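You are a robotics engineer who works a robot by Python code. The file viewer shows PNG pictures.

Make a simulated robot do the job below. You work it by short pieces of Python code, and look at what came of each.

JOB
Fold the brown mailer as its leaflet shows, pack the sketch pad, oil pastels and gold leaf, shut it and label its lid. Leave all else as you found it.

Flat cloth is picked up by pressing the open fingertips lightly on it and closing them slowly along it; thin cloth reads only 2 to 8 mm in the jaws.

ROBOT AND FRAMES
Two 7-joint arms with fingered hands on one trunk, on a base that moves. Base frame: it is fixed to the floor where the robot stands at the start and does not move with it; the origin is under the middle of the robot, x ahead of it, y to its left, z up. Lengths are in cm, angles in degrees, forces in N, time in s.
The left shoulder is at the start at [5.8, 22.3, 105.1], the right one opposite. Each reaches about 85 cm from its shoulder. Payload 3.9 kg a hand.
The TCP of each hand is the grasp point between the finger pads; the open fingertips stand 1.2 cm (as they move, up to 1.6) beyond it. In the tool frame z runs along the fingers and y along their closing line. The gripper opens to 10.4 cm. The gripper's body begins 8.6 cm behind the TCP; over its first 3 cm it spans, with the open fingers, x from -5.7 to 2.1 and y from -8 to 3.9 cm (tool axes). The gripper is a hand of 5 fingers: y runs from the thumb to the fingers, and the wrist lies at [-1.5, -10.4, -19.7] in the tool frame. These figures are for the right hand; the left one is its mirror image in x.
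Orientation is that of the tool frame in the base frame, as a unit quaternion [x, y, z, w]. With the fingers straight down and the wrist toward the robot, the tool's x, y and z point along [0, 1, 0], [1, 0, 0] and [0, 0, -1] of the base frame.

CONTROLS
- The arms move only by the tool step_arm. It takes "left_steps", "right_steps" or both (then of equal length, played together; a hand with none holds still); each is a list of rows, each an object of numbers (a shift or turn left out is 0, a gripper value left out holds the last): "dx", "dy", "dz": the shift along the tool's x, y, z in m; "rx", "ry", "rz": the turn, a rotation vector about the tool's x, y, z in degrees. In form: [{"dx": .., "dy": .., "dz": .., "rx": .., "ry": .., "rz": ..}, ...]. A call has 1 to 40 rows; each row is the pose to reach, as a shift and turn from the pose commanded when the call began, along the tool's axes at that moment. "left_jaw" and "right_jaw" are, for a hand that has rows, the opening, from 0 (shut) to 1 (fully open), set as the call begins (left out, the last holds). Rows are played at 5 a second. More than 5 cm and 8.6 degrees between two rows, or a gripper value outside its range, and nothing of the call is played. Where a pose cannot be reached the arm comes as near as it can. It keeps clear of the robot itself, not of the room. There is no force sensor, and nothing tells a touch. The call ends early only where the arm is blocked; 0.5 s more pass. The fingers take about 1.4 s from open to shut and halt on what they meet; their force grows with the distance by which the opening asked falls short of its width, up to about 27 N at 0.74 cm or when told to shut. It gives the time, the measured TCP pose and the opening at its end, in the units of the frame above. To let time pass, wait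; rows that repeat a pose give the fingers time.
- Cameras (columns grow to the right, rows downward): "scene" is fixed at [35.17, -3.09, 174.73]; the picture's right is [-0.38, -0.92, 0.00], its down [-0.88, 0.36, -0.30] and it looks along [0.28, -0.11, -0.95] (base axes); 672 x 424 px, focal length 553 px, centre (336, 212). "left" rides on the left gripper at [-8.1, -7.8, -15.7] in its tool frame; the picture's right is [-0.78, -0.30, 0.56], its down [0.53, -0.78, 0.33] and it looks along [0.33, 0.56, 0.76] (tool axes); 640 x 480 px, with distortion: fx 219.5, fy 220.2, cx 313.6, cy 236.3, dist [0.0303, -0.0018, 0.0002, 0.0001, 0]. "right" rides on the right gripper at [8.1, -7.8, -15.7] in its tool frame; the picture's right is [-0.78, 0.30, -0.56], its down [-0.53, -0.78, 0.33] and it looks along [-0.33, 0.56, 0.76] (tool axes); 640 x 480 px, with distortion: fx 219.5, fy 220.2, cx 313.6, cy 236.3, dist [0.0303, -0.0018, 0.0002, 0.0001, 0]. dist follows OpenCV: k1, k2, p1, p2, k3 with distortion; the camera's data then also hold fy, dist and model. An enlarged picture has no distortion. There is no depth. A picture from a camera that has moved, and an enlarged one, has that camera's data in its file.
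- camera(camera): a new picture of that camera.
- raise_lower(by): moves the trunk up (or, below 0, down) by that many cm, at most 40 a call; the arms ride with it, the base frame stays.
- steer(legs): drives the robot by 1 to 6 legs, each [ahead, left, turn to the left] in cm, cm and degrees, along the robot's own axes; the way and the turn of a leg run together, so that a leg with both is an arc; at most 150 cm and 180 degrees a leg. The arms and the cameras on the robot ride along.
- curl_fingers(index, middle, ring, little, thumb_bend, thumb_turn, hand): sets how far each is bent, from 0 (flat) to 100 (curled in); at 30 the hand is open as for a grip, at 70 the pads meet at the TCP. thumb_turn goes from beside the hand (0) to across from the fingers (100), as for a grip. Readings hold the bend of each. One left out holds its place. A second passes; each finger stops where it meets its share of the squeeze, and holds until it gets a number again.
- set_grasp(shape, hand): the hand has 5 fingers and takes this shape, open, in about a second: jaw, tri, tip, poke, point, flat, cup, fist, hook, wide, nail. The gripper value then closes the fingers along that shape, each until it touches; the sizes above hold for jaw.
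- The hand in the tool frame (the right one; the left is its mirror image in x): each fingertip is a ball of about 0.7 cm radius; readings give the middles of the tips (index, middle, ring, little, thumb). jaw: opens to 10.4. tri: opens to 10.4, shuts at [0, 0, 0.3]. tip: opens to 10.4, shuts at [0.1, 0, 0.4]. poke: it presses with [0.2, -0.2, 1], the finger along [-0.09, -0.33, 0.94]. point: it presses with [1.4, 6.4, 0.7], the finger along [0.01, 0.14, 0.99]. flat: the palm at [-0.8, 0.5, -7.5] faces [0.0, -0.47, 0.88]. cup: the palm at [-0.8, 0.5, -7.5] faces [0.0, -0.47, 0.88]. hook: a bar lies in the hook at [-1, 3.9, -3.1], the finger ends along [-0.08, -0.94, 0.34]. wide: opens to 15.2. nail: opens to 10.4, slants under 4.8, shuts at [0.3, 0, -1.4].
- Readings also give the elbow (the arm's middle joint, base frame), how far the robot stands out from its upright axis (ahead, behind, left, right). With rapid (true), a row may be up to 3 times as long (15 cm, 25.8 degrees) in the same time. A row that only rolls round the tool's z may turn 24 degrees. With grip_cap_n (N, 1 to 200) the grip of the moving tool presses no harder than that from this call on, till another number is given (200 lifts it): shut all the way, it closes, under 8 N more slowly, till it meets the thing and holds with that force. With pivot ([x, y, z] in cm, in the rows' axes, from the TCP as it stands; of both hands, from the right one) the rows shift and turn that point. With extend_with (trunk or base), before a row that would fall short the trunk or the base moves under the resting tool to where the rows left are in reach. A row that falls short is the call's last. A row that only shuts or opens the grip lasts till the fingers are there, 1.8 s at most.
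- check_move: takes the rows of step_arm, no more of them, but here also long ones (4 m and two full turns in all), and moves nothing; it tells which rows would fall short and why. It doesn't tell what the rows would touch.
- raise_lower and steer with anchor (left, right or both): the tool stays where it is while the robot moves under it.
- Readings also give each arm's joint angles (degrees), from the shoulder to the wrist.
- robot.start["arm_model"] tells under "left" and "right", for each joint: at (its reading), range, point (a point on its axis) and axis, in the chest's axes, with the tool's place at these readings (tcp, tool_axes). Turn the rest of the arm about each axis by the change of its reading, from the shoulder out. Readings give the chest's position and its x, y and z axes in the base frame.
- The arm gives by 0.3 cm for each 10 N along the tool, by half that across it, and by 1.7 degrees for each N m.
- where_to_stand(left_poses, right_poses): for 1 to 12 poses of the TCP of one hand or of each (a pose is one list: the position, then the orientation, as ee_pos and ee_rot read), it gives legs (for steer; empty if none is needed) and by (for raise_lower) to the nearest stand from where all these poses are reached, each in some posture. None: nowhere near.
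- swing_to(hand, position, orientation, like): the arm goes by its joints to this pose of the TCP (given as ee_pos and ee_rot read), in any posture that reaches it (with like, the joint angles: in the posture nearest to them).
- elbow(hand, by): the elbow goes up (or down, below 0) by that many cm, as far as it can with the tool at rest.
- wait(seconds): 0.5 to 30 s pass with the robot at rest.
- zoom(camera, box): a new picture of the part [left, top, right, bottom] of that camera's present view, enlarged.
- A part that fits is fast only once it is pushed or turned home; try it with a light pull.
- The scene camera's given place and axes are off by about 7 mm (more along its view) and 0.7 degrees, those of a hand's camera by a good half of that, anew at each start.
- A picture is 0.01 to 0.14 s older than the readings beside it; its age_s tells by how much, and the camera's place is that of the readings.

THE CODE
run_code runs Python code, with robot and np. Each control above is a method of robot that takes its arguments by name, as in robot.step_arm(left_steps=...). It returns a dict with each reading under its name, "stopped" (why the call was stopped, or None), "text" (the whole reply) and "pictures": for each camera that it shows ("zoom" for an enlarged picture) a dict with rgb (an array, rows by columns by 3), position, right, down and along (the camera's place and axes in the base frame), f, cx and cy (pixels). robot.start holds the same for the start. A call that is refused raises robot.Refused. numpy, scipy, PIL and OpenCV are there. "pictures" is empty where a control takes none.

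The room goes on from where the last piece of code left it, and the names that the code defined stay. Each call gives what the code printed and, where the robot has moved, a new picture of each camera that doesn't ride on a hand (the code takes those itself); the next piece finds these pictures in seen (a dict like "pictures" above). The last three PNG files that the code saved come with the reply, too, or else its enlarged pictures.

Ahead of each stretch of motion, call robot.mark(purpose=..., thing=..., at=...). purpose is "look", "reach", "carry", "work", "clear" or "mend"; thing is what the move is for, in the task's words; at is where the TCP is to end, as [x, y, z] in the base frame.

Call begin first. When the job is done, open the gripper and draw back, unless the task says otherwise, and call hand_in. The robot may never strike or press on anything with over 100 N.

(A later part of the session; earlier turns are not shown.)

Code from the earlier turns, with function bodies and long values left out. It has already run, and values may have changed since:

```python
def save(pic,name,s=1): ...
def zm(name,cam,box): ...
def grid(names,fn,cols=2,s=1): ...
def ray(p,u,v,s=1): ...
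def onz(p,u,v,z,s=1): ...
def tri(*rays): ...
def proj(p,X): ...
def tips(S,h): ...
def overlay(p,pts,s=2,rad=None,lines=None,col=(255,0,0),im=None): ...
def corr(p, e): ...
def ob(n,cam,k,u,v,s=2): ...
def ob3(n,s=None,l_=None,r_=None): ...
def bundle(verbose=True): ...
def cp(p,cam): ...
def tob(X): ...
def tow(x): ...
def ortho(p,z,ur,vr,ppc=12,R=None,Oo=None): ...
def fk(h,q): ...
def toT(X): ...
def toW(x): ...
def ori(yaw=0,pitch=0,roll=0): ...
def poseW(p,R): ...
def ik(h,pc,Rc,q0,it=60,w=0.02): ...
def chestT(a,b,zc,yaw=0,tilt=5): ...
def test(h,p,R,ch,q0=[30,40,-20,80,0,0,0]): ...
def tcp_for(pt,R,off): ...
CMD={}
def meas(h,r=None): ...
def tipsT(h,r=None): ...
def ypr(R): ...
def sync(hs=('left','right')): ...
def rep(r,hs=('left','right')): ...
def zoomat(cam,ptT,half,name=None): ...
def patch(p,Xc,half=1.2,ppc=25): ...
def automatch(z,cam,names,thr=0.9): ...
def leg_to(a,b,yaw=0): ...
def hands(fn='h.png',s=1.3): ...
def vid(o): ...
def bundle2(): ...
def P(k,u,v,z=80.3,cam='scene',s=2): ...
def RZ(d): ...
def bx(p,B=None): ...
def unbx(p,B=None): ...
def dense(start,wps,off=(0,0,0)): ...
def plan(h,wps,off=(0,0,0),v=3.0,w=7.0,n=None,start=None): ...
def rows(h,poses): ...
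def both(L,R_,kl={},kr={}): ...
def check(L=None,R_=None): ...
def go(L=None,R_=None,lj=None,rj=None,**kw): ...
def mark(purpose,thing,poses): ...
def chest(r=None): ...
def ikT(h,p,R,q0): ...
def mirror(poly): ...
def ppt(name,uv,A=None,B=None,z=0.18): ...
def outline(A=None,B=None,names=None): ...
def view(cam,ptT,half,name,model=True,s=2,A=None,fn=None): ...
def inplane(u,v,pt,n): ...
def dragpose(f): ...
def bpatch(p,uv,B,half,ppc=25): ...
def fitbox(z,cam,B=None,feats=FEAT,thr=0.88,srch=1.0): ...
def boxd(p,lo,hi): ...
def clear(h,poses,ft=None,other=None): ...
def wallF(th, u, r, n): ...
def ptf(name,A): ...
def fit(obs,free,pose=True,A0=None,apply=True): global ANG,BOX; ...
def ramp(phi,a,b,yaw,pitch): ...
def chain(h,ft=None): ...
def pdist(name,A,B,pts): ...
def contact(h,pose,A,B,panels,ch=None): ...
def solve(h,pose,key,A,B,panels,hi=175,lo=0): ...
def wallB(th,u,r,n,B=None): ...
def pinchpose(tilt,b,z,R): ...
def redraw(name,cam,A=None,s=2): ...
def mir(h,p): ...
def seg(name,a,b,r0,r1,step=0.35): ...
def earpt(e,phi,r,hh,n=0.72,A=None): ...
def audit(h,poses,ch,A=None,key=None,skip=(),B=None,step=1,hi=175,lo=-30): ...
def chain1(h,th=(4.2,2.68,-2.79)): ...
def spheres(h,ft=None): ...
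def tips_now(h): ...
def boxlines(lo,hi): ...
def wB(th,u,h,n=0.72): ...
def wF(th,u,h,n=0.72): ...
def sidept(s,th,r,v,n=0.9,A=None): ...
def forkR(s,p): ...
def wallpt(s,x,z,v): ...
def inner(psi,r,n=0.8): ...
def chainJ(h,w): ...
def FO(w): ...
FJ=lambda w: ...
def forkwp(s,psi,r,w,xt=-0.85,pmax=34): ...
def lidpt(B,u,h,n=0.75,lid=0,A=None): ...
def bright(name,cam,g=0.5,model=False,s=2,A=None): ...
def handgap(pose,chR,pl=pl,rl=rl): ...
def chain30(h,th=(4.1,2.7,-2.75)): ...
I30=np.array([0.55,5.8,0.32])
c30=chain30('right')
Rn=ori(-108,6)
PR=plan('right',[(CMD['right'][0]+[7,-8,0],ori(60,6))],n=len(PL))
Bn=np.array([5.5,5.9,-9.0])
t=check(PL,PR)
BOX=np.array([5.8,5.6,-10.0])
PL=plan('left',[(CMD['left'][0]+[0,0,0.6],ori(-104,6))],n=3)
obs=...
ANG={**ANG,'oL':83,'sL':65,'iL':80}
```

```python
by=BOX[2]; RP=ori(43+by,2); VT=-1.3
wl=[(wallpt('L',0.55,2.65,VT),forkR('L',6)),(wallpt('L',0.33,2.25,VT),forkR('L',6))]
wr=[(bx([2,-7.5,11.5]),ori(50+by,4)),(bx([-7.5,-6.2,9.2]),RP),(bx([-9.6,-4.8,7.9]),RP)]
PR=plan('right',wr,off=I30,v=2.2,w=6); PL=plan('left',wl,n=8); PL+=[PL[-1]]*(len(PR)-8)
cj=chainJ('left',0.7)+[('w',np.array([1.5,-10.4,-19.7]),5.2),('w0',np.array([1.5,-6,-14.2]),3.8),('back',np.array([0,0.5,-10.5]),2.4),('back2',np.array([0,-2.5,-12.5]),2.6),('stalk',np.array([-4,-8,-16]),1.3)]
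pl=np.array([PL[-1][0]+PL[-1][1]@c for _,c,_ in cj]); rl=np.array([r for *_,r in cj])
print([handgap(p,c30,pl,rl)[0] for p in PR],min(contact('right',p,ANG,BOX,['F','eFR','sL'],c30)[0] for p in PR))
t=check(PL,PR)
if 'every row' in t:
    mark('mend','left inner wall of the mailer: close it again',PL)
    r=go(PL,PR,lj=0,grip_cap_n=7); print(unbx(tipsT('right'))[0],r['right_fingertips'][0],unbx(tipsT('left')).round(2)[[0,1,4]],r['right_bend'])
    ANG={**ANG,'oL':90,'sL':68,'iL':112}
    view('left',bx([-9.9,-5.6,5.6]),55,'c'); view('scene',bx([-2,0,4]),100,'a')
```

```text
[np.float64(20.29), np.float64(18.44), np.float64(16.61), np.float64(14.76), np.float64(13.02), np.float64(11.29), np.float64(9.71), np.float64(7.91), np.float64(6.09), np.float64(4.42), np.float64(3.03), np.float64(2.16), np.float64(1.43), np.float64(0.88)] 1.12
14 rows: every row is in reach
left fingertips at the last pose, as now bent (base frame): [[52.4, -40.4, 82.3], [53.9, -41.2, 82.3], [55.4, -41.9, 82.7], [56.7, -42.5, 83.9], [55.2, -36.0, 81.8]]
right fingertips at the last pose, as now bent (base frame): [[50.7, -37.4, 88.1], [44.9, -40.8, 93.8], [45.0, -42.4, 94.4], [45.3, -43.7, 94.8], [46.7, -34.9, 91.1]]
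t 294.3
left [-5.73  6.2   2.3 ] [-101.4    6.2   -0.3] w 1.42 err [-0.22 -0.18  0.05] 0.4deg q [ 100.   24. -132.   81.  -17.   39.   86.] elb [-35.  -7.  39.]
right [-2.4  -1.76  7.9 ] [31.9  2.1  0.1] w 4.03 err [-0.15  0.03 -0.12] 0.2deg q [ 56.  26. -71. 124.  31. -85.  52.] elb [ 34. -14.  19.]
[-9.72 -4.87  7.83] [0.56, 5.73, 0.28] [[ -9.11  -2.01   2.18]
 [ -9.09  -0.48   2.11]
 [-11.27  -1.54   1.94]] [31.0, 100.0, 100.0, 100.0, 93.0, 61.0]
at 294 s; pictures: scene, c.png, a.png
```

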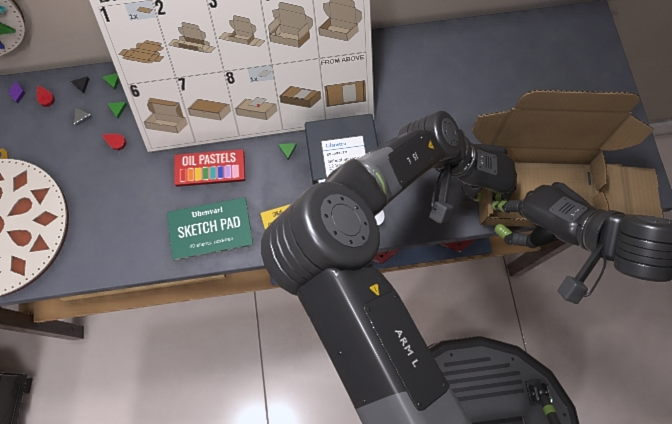

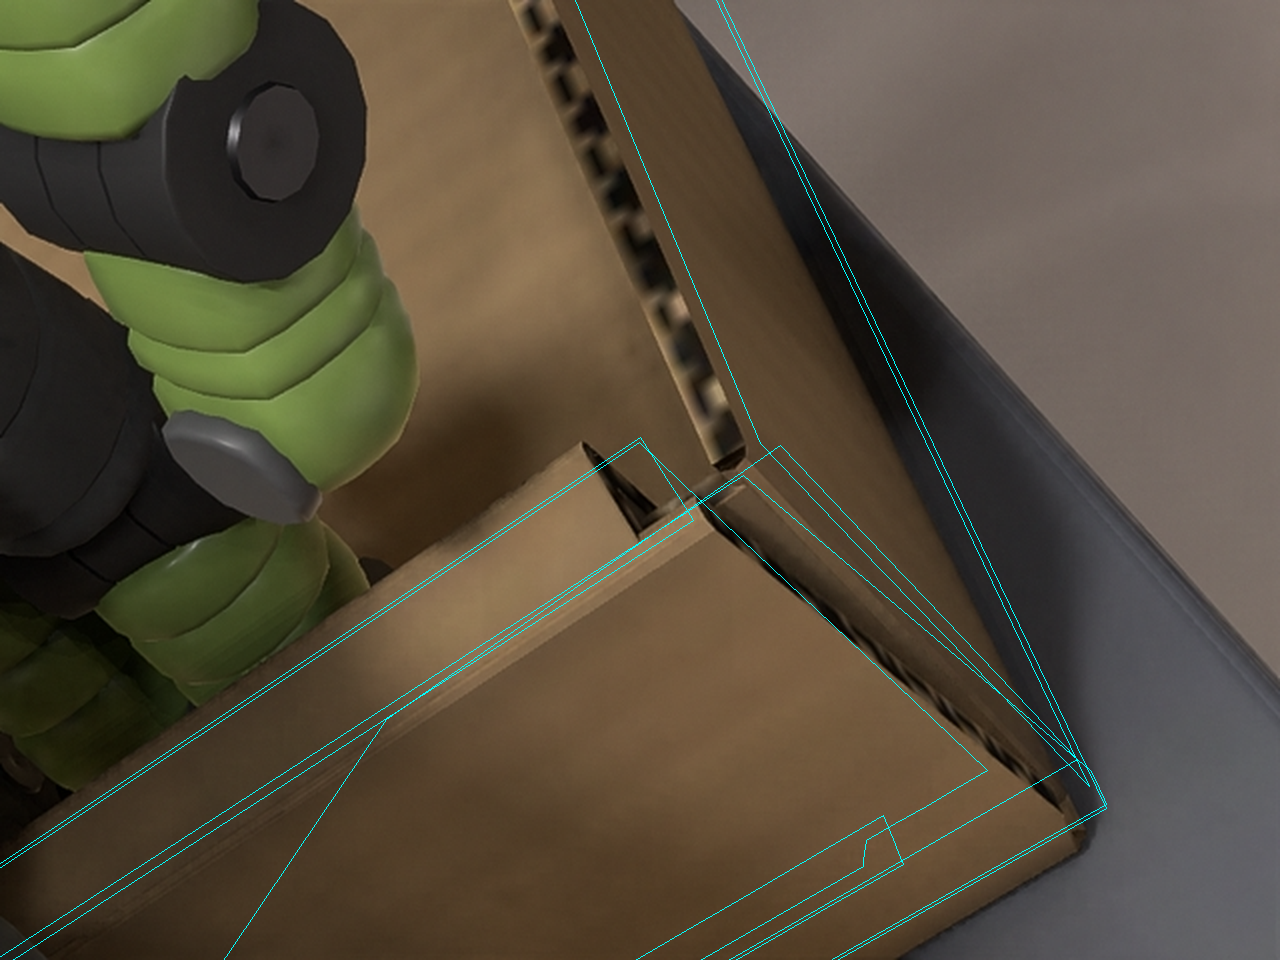

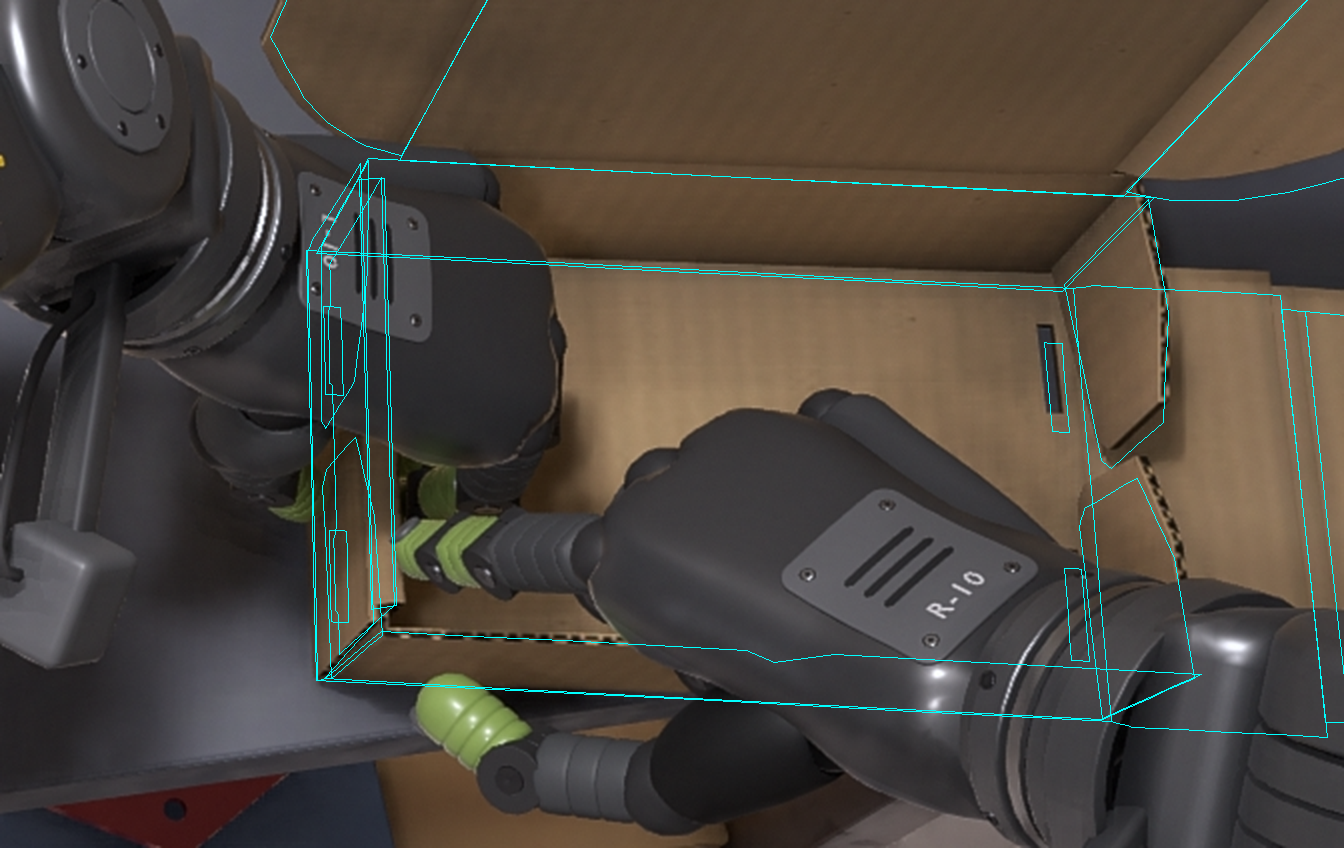

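```python
BOX=np.array([4.5,5.93,-9.8])
view('left',bx([-9.9,-5.6,5.6]),45,'b',model=False)
P2=plan('right',[(bx([-9.55,-4.7,6.8]),RP),(bx([-9.6,-4.7,5.25]),RP)],off=I30,v=0.33,w=6); P2+=[P2[-1]]
PL=[CMD['left']]*3+plan('left',[(CMD['left'][0]+[0,0,-0.6],CMD['left'][1])],n=len(P2)-3)
mark('work','top of the left wall of the mailer: press the tabs home',P2)
r=go(PL,P2); print(unbx(tipsT('right'))[0],r['right_fingertips'][0],unbx(tipsT('left')).round(2)[[0,1,4]])
view('left',bx([-9.9,-5.6,5.6]),45,'c',model=False); view('scene',bx([-8,-3,4]),40,'a',model=False)
```

```text
t 296.9
left [-5.74  6.23  1.72] [-101.3    6.2   -0.2] w 1.26 err [-0.23 -0.15  0.07] 0.3deg q [  99.   24. -132.   80.  -17.   39.   86.] elb [-35.  -7.  38.]
right [-2.38 -1.64  6.05] [31.9  3.6  0.3] w 4.03 err [-0.14  0.08  0.68] 1.7deg q [ 53.  27. -72. 123.  27. -81.  52.] elb [ 34. -15.  18.]
[-9.93 -4.73  6.17] [0.72, 5.86, 0.26] [[ -9.2   -2.06   1.6 ]
 [ -9.07  -0.58   1.57]
 [-11.2   -1.44   1.36]]
at 297 s; pictures: scene, b.png, c.png, a.png
```

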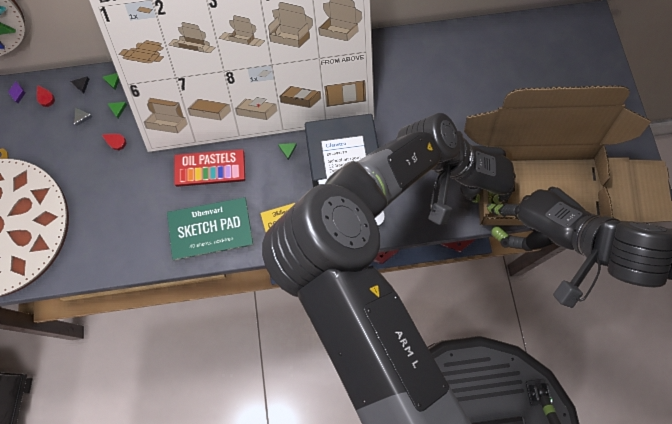

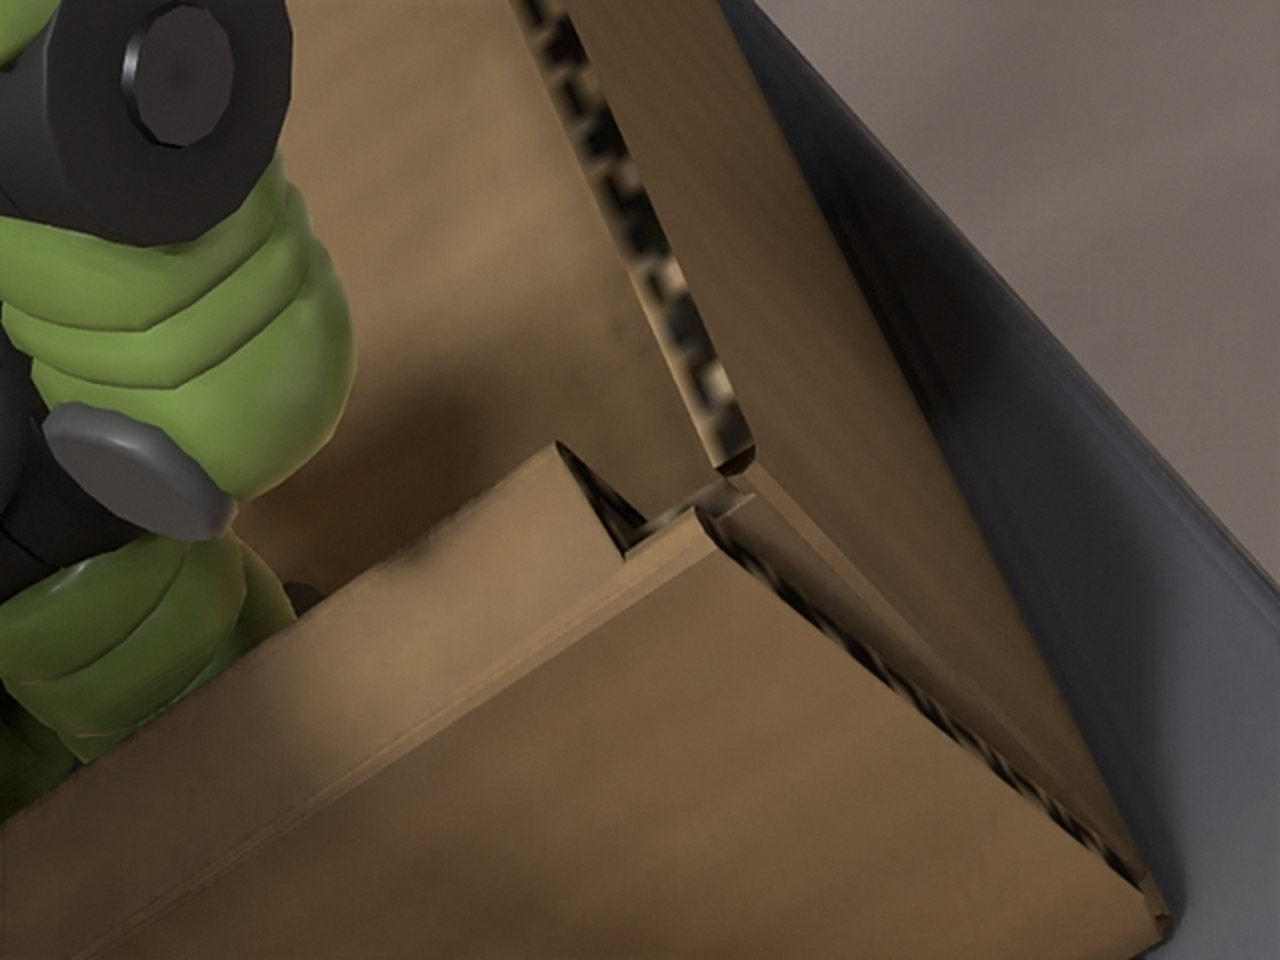

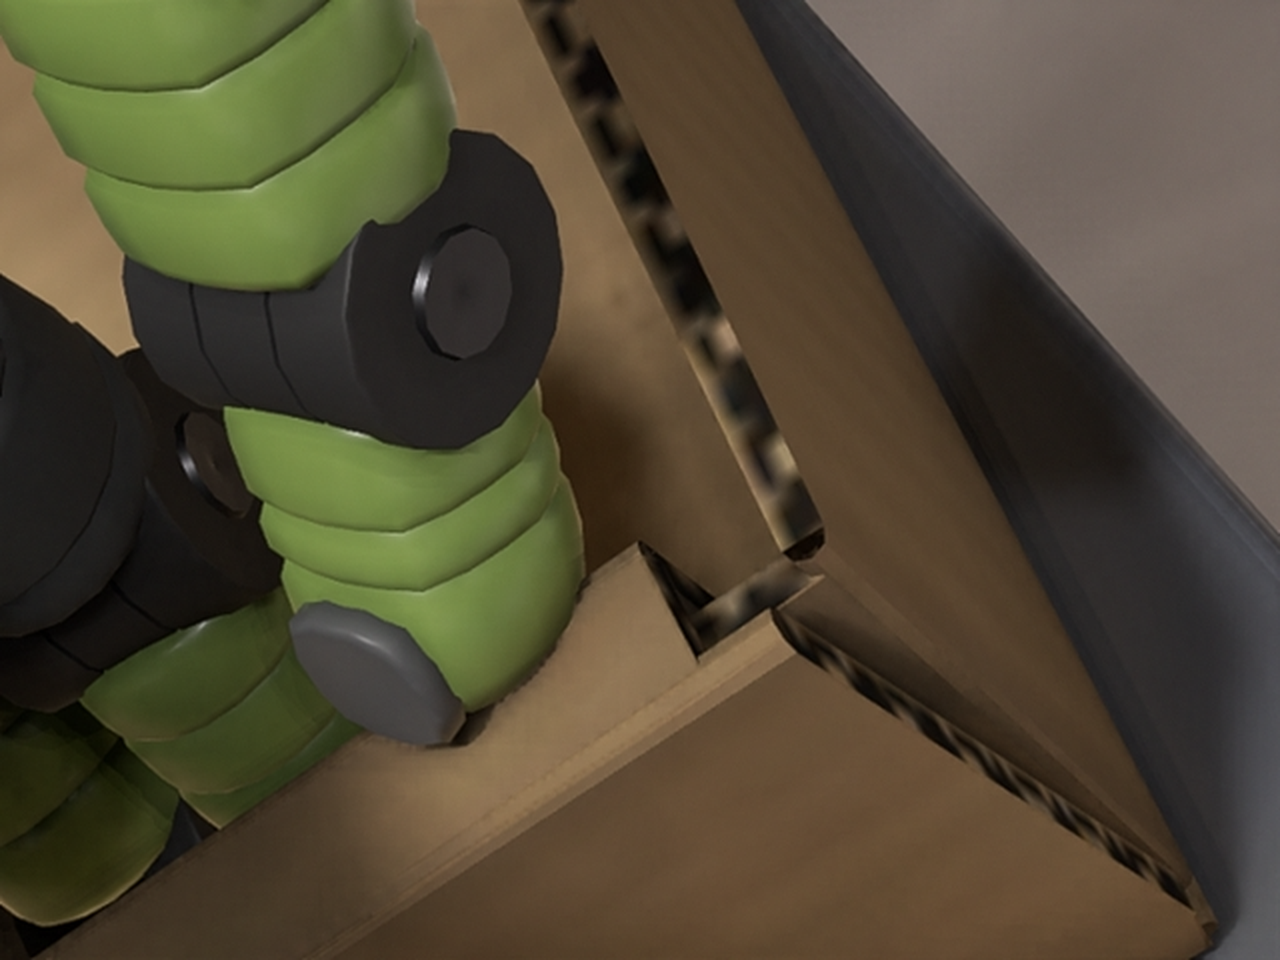

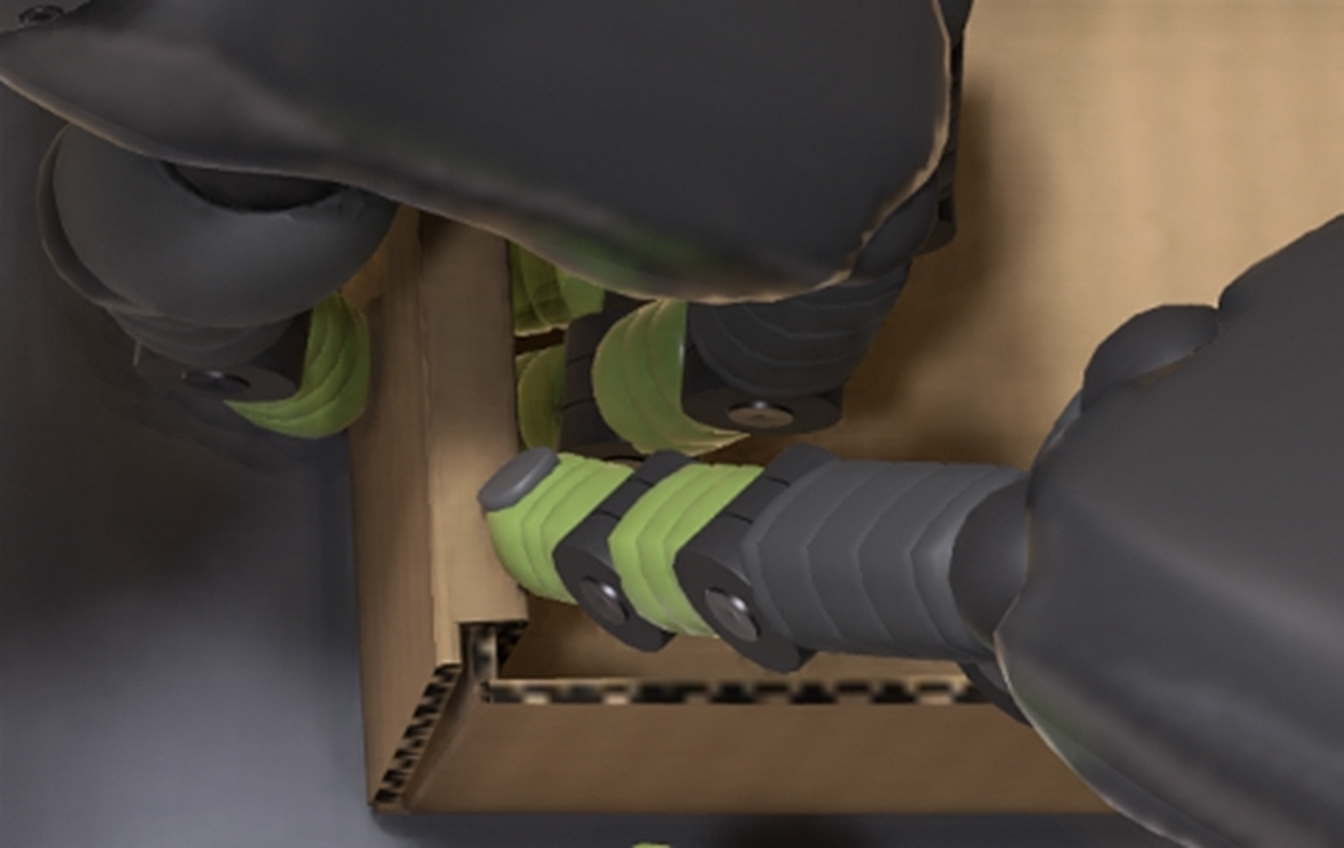

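```python
p0=CMD['right']
P2=[(p0[0]+[0.04,0,-0.12],p0[1]),(p0[0]+[0.08,0,-0.25],p0[1]),(p0[0]+[0.08,0,-0.25],p0[1])]
PL=[CMD['left']]*3
mark('work','left inner wall of the mailer: press out against the ears',P2)
r=go(PL,P2,lj=0,grip_cap_n=22); print(unbx(tipsT('right'))[0],r['right_fingertips'][0],unbx(tipsT('left')).round(2)[[0,1,4]])
view('left',bx([-10.1,-5.6,5.6]),45,'c',model=False); view('scene',bx([-8,-3,4]),40,'a',model=False); view('right',bx([-9.6,-2,1.5]),80,'b',model=False)
```

```text
t 297.9
left [-5.78  6.2   1.69] [-101.3    6.2   -0.2] w 0.96 err [-0.28 -0.18  0.04] 0.3deg q [  99.   24. -132.   80.  -17.   39.   86.] elb [-35.  -7.  38.]
right [-2.26 -1.56  5.8 ] [32.   4.2  0.4] w 3.97 err [-0.1   0.16  0.68] 2.2deg q [ 53.  27. -72. 123.  26. -80.  52.] elb [ 35. -15.  18.]
[-9.83 -4.64  5.97] [0.72, 5.86, 0.26] [[ -9.27  -2.06   1.48]
 [ -9.21  -0.43   1.54]
 [-11.11  -1.43   1.39]]
at 298 s; pictures: scene, c.png, a.png, b.png
```

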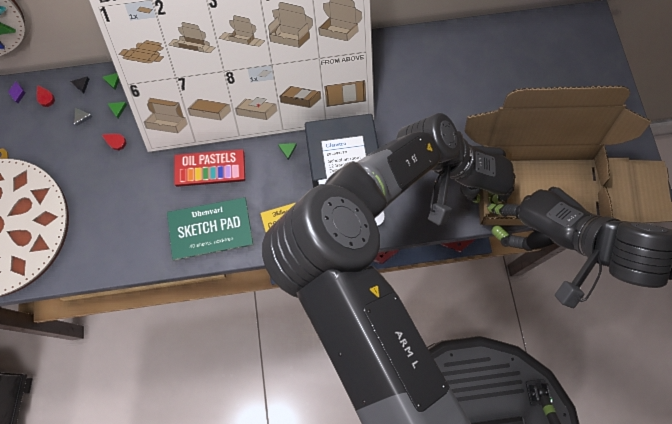

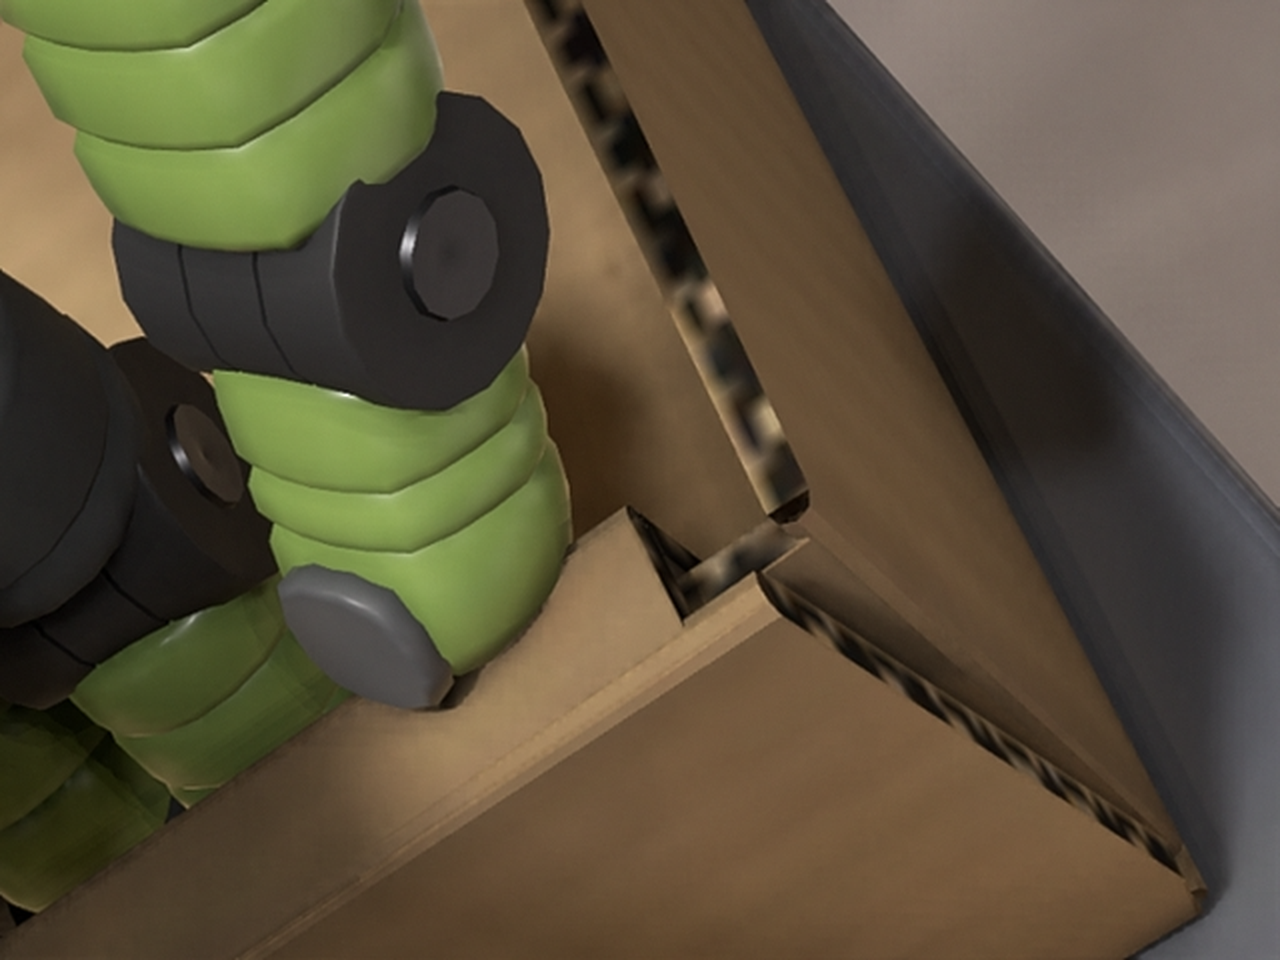

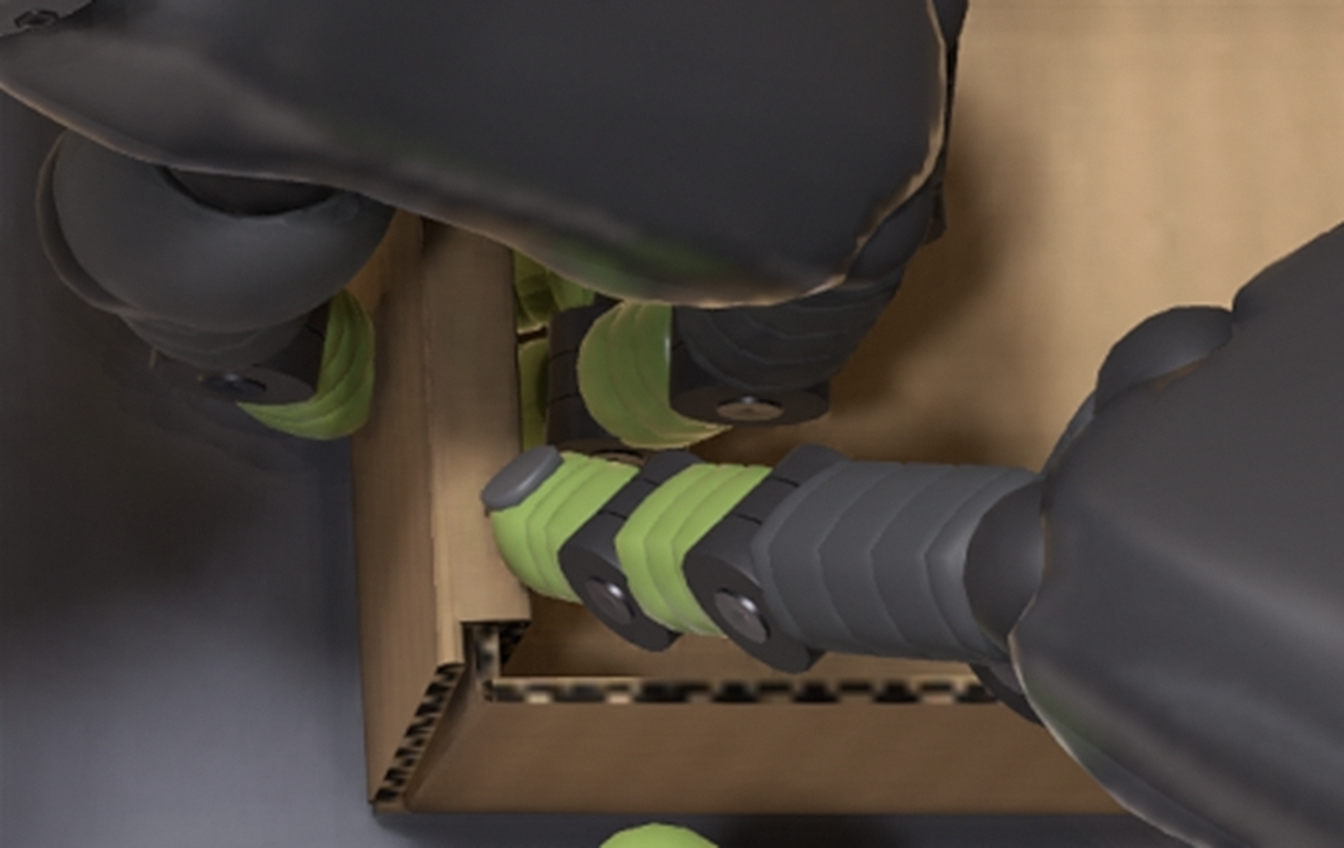

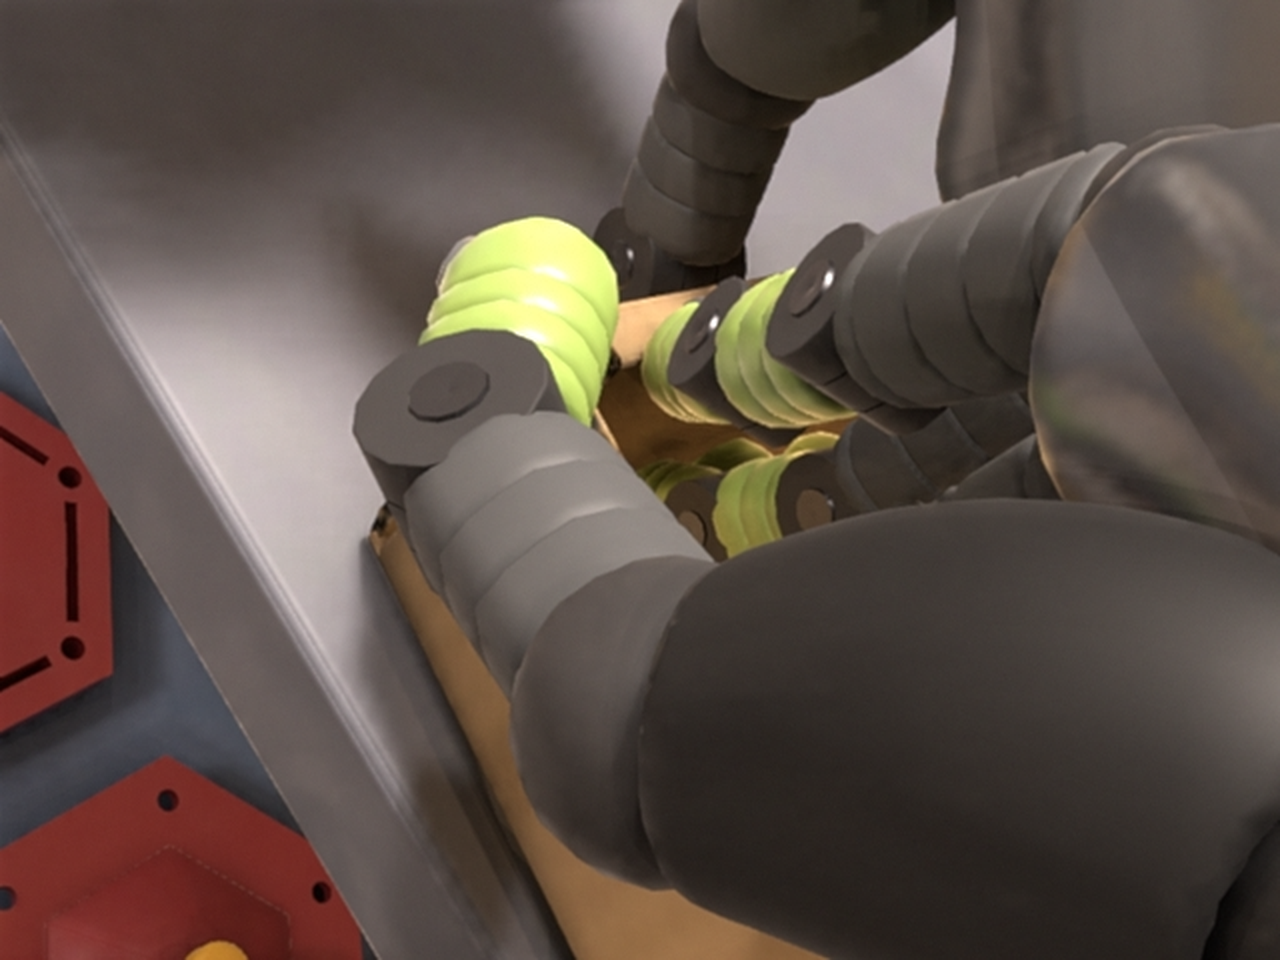

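```python
p0=CMD['right']
P2=[p0,p0]+plan('right',[(p0[0]+[0.15,-0.1,1.3],p0[1]),(p0[0]+[1.5,-1.2,3.0],p0[1])],n=4)
PL=[CMD['left']]*len(P2)
mark('clear','left wall of the mailer',P2)
r=go(PL,P2,lj=3.0/10.4); print(unbx(tipsT('left')).round(2)[[0,1,4]])
view('left',bx([-10.1,-5.6,5.6]),60,'c',model=False); view('scene',bx([-8,-2,4]),45,'a',model=False)
```

```text
t 300.6
left [-5.62  6.2   1.7 ] [-101.4    6.2   -0.3] w 2.99 err [-0.11 -0.18  0.05] 0.4deg q [  99.   24. -132.   81.  -17.   38.   86.] elb [-35.  -7.  38.]
right [-0.68 -2.75  8.11] [31.9  2.2  0.2] w 3.97 err [-0.02  0.17 -0.01] 0.4deg q [ 56.  29. -71. 128.  32. -85.  53.] elb [ 36. -14.  19.]
[[ -7.79  -2.02   1.57]
 [ -7.76  -0.36   1.58]
 [-12.29  -1.42   1.13]]
at 301 s; pictures: scene, c.png, a.png
```

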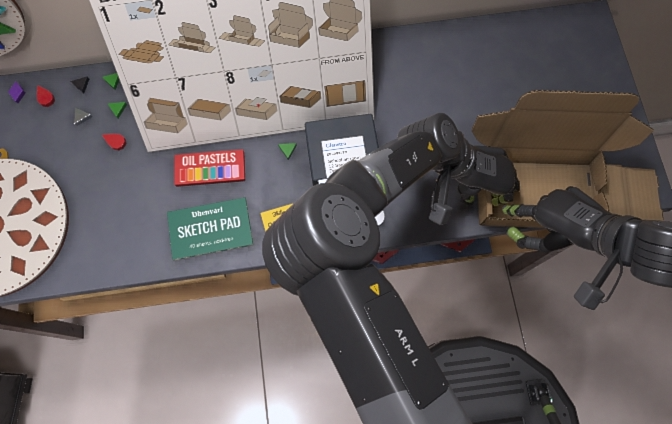

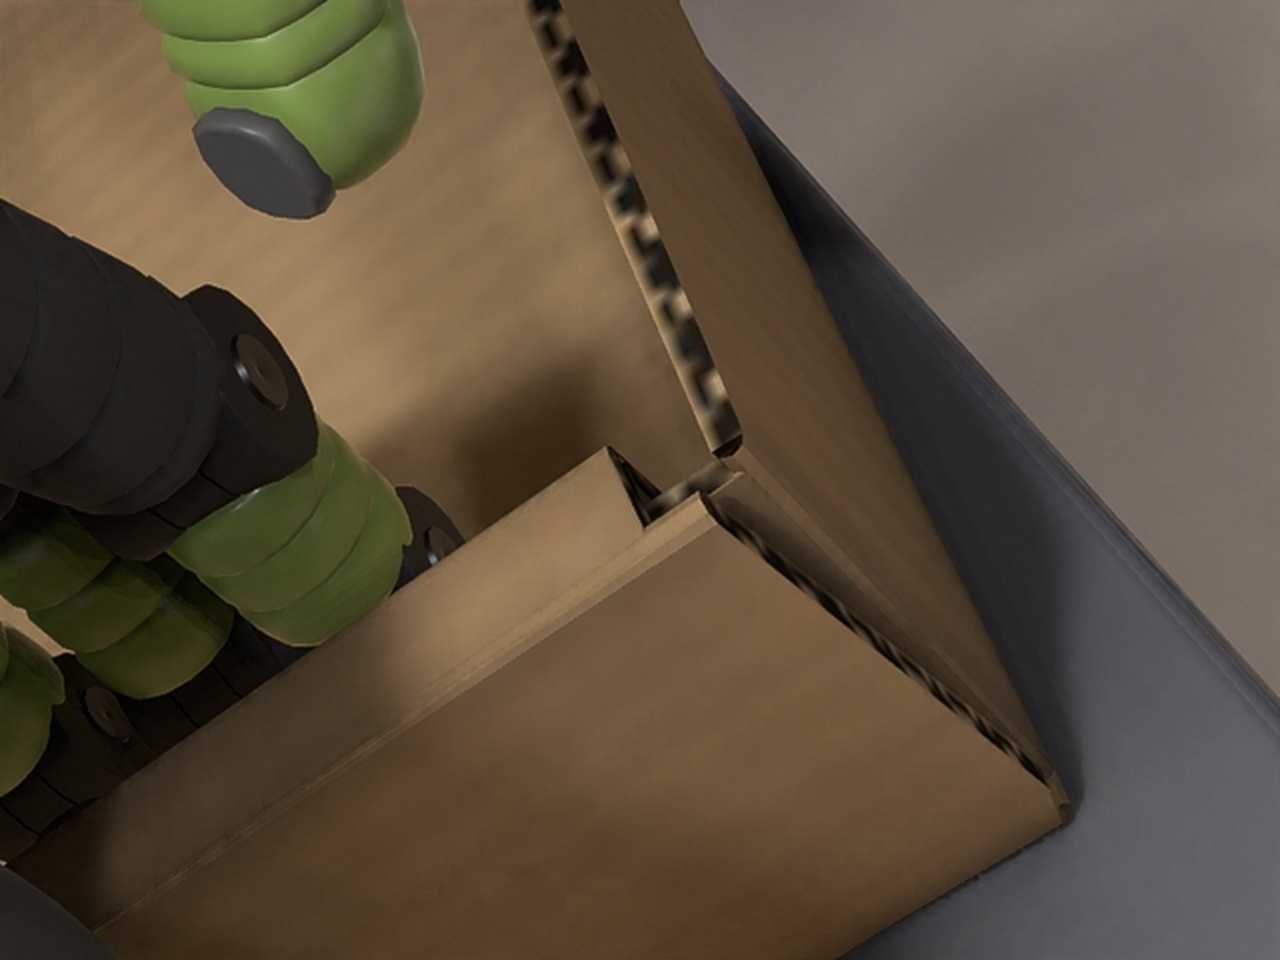

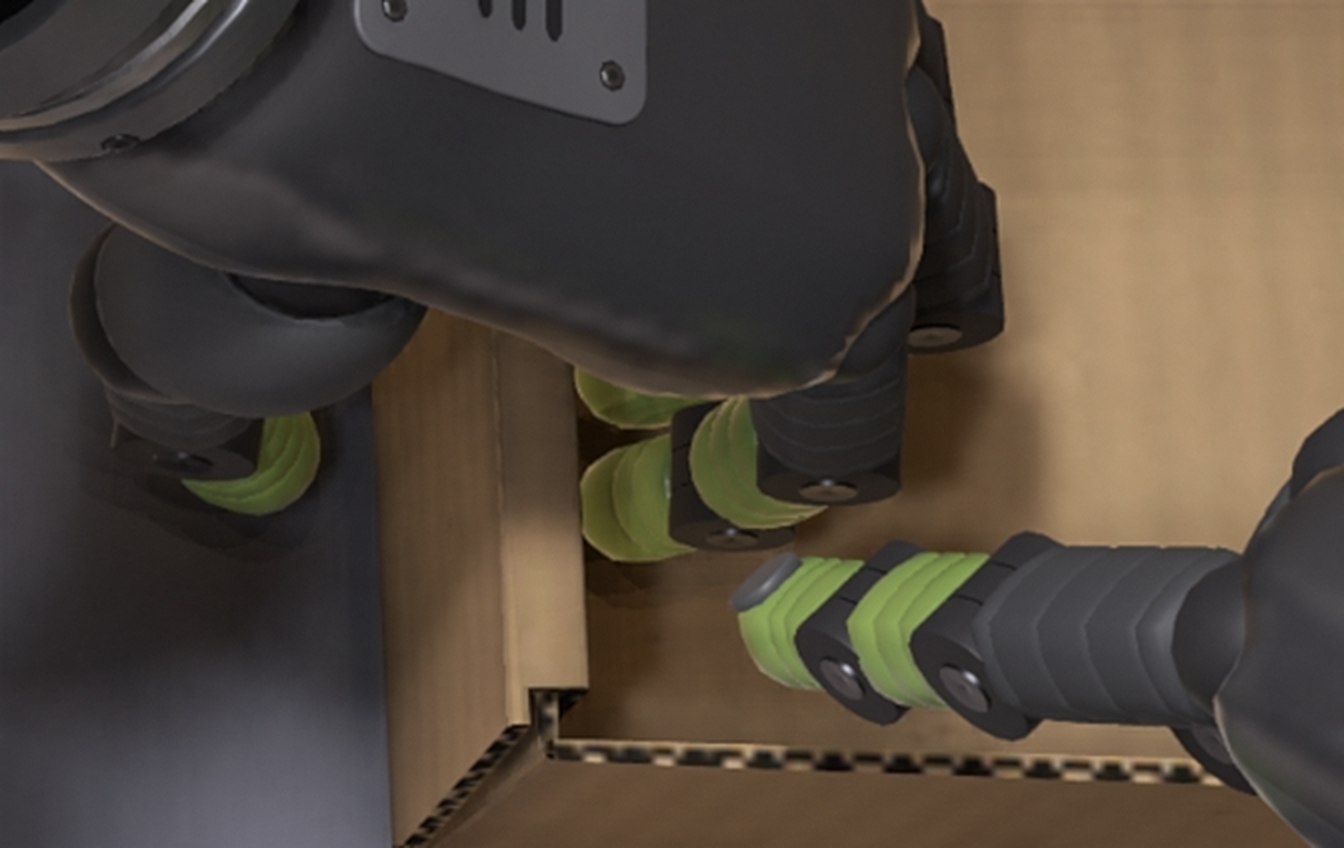

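```python
ANG={**ANG,'oL':90,'sL':90,'iL':90}
view('scene',bx([2,0,3]),130,'a'); view('left',bx([-4,-3,3]),200,'c'); view('right',bx([-4,-3,3]),250,'b')
```

```text
at 301 s; pictures: a.png, c.png, b.png
```

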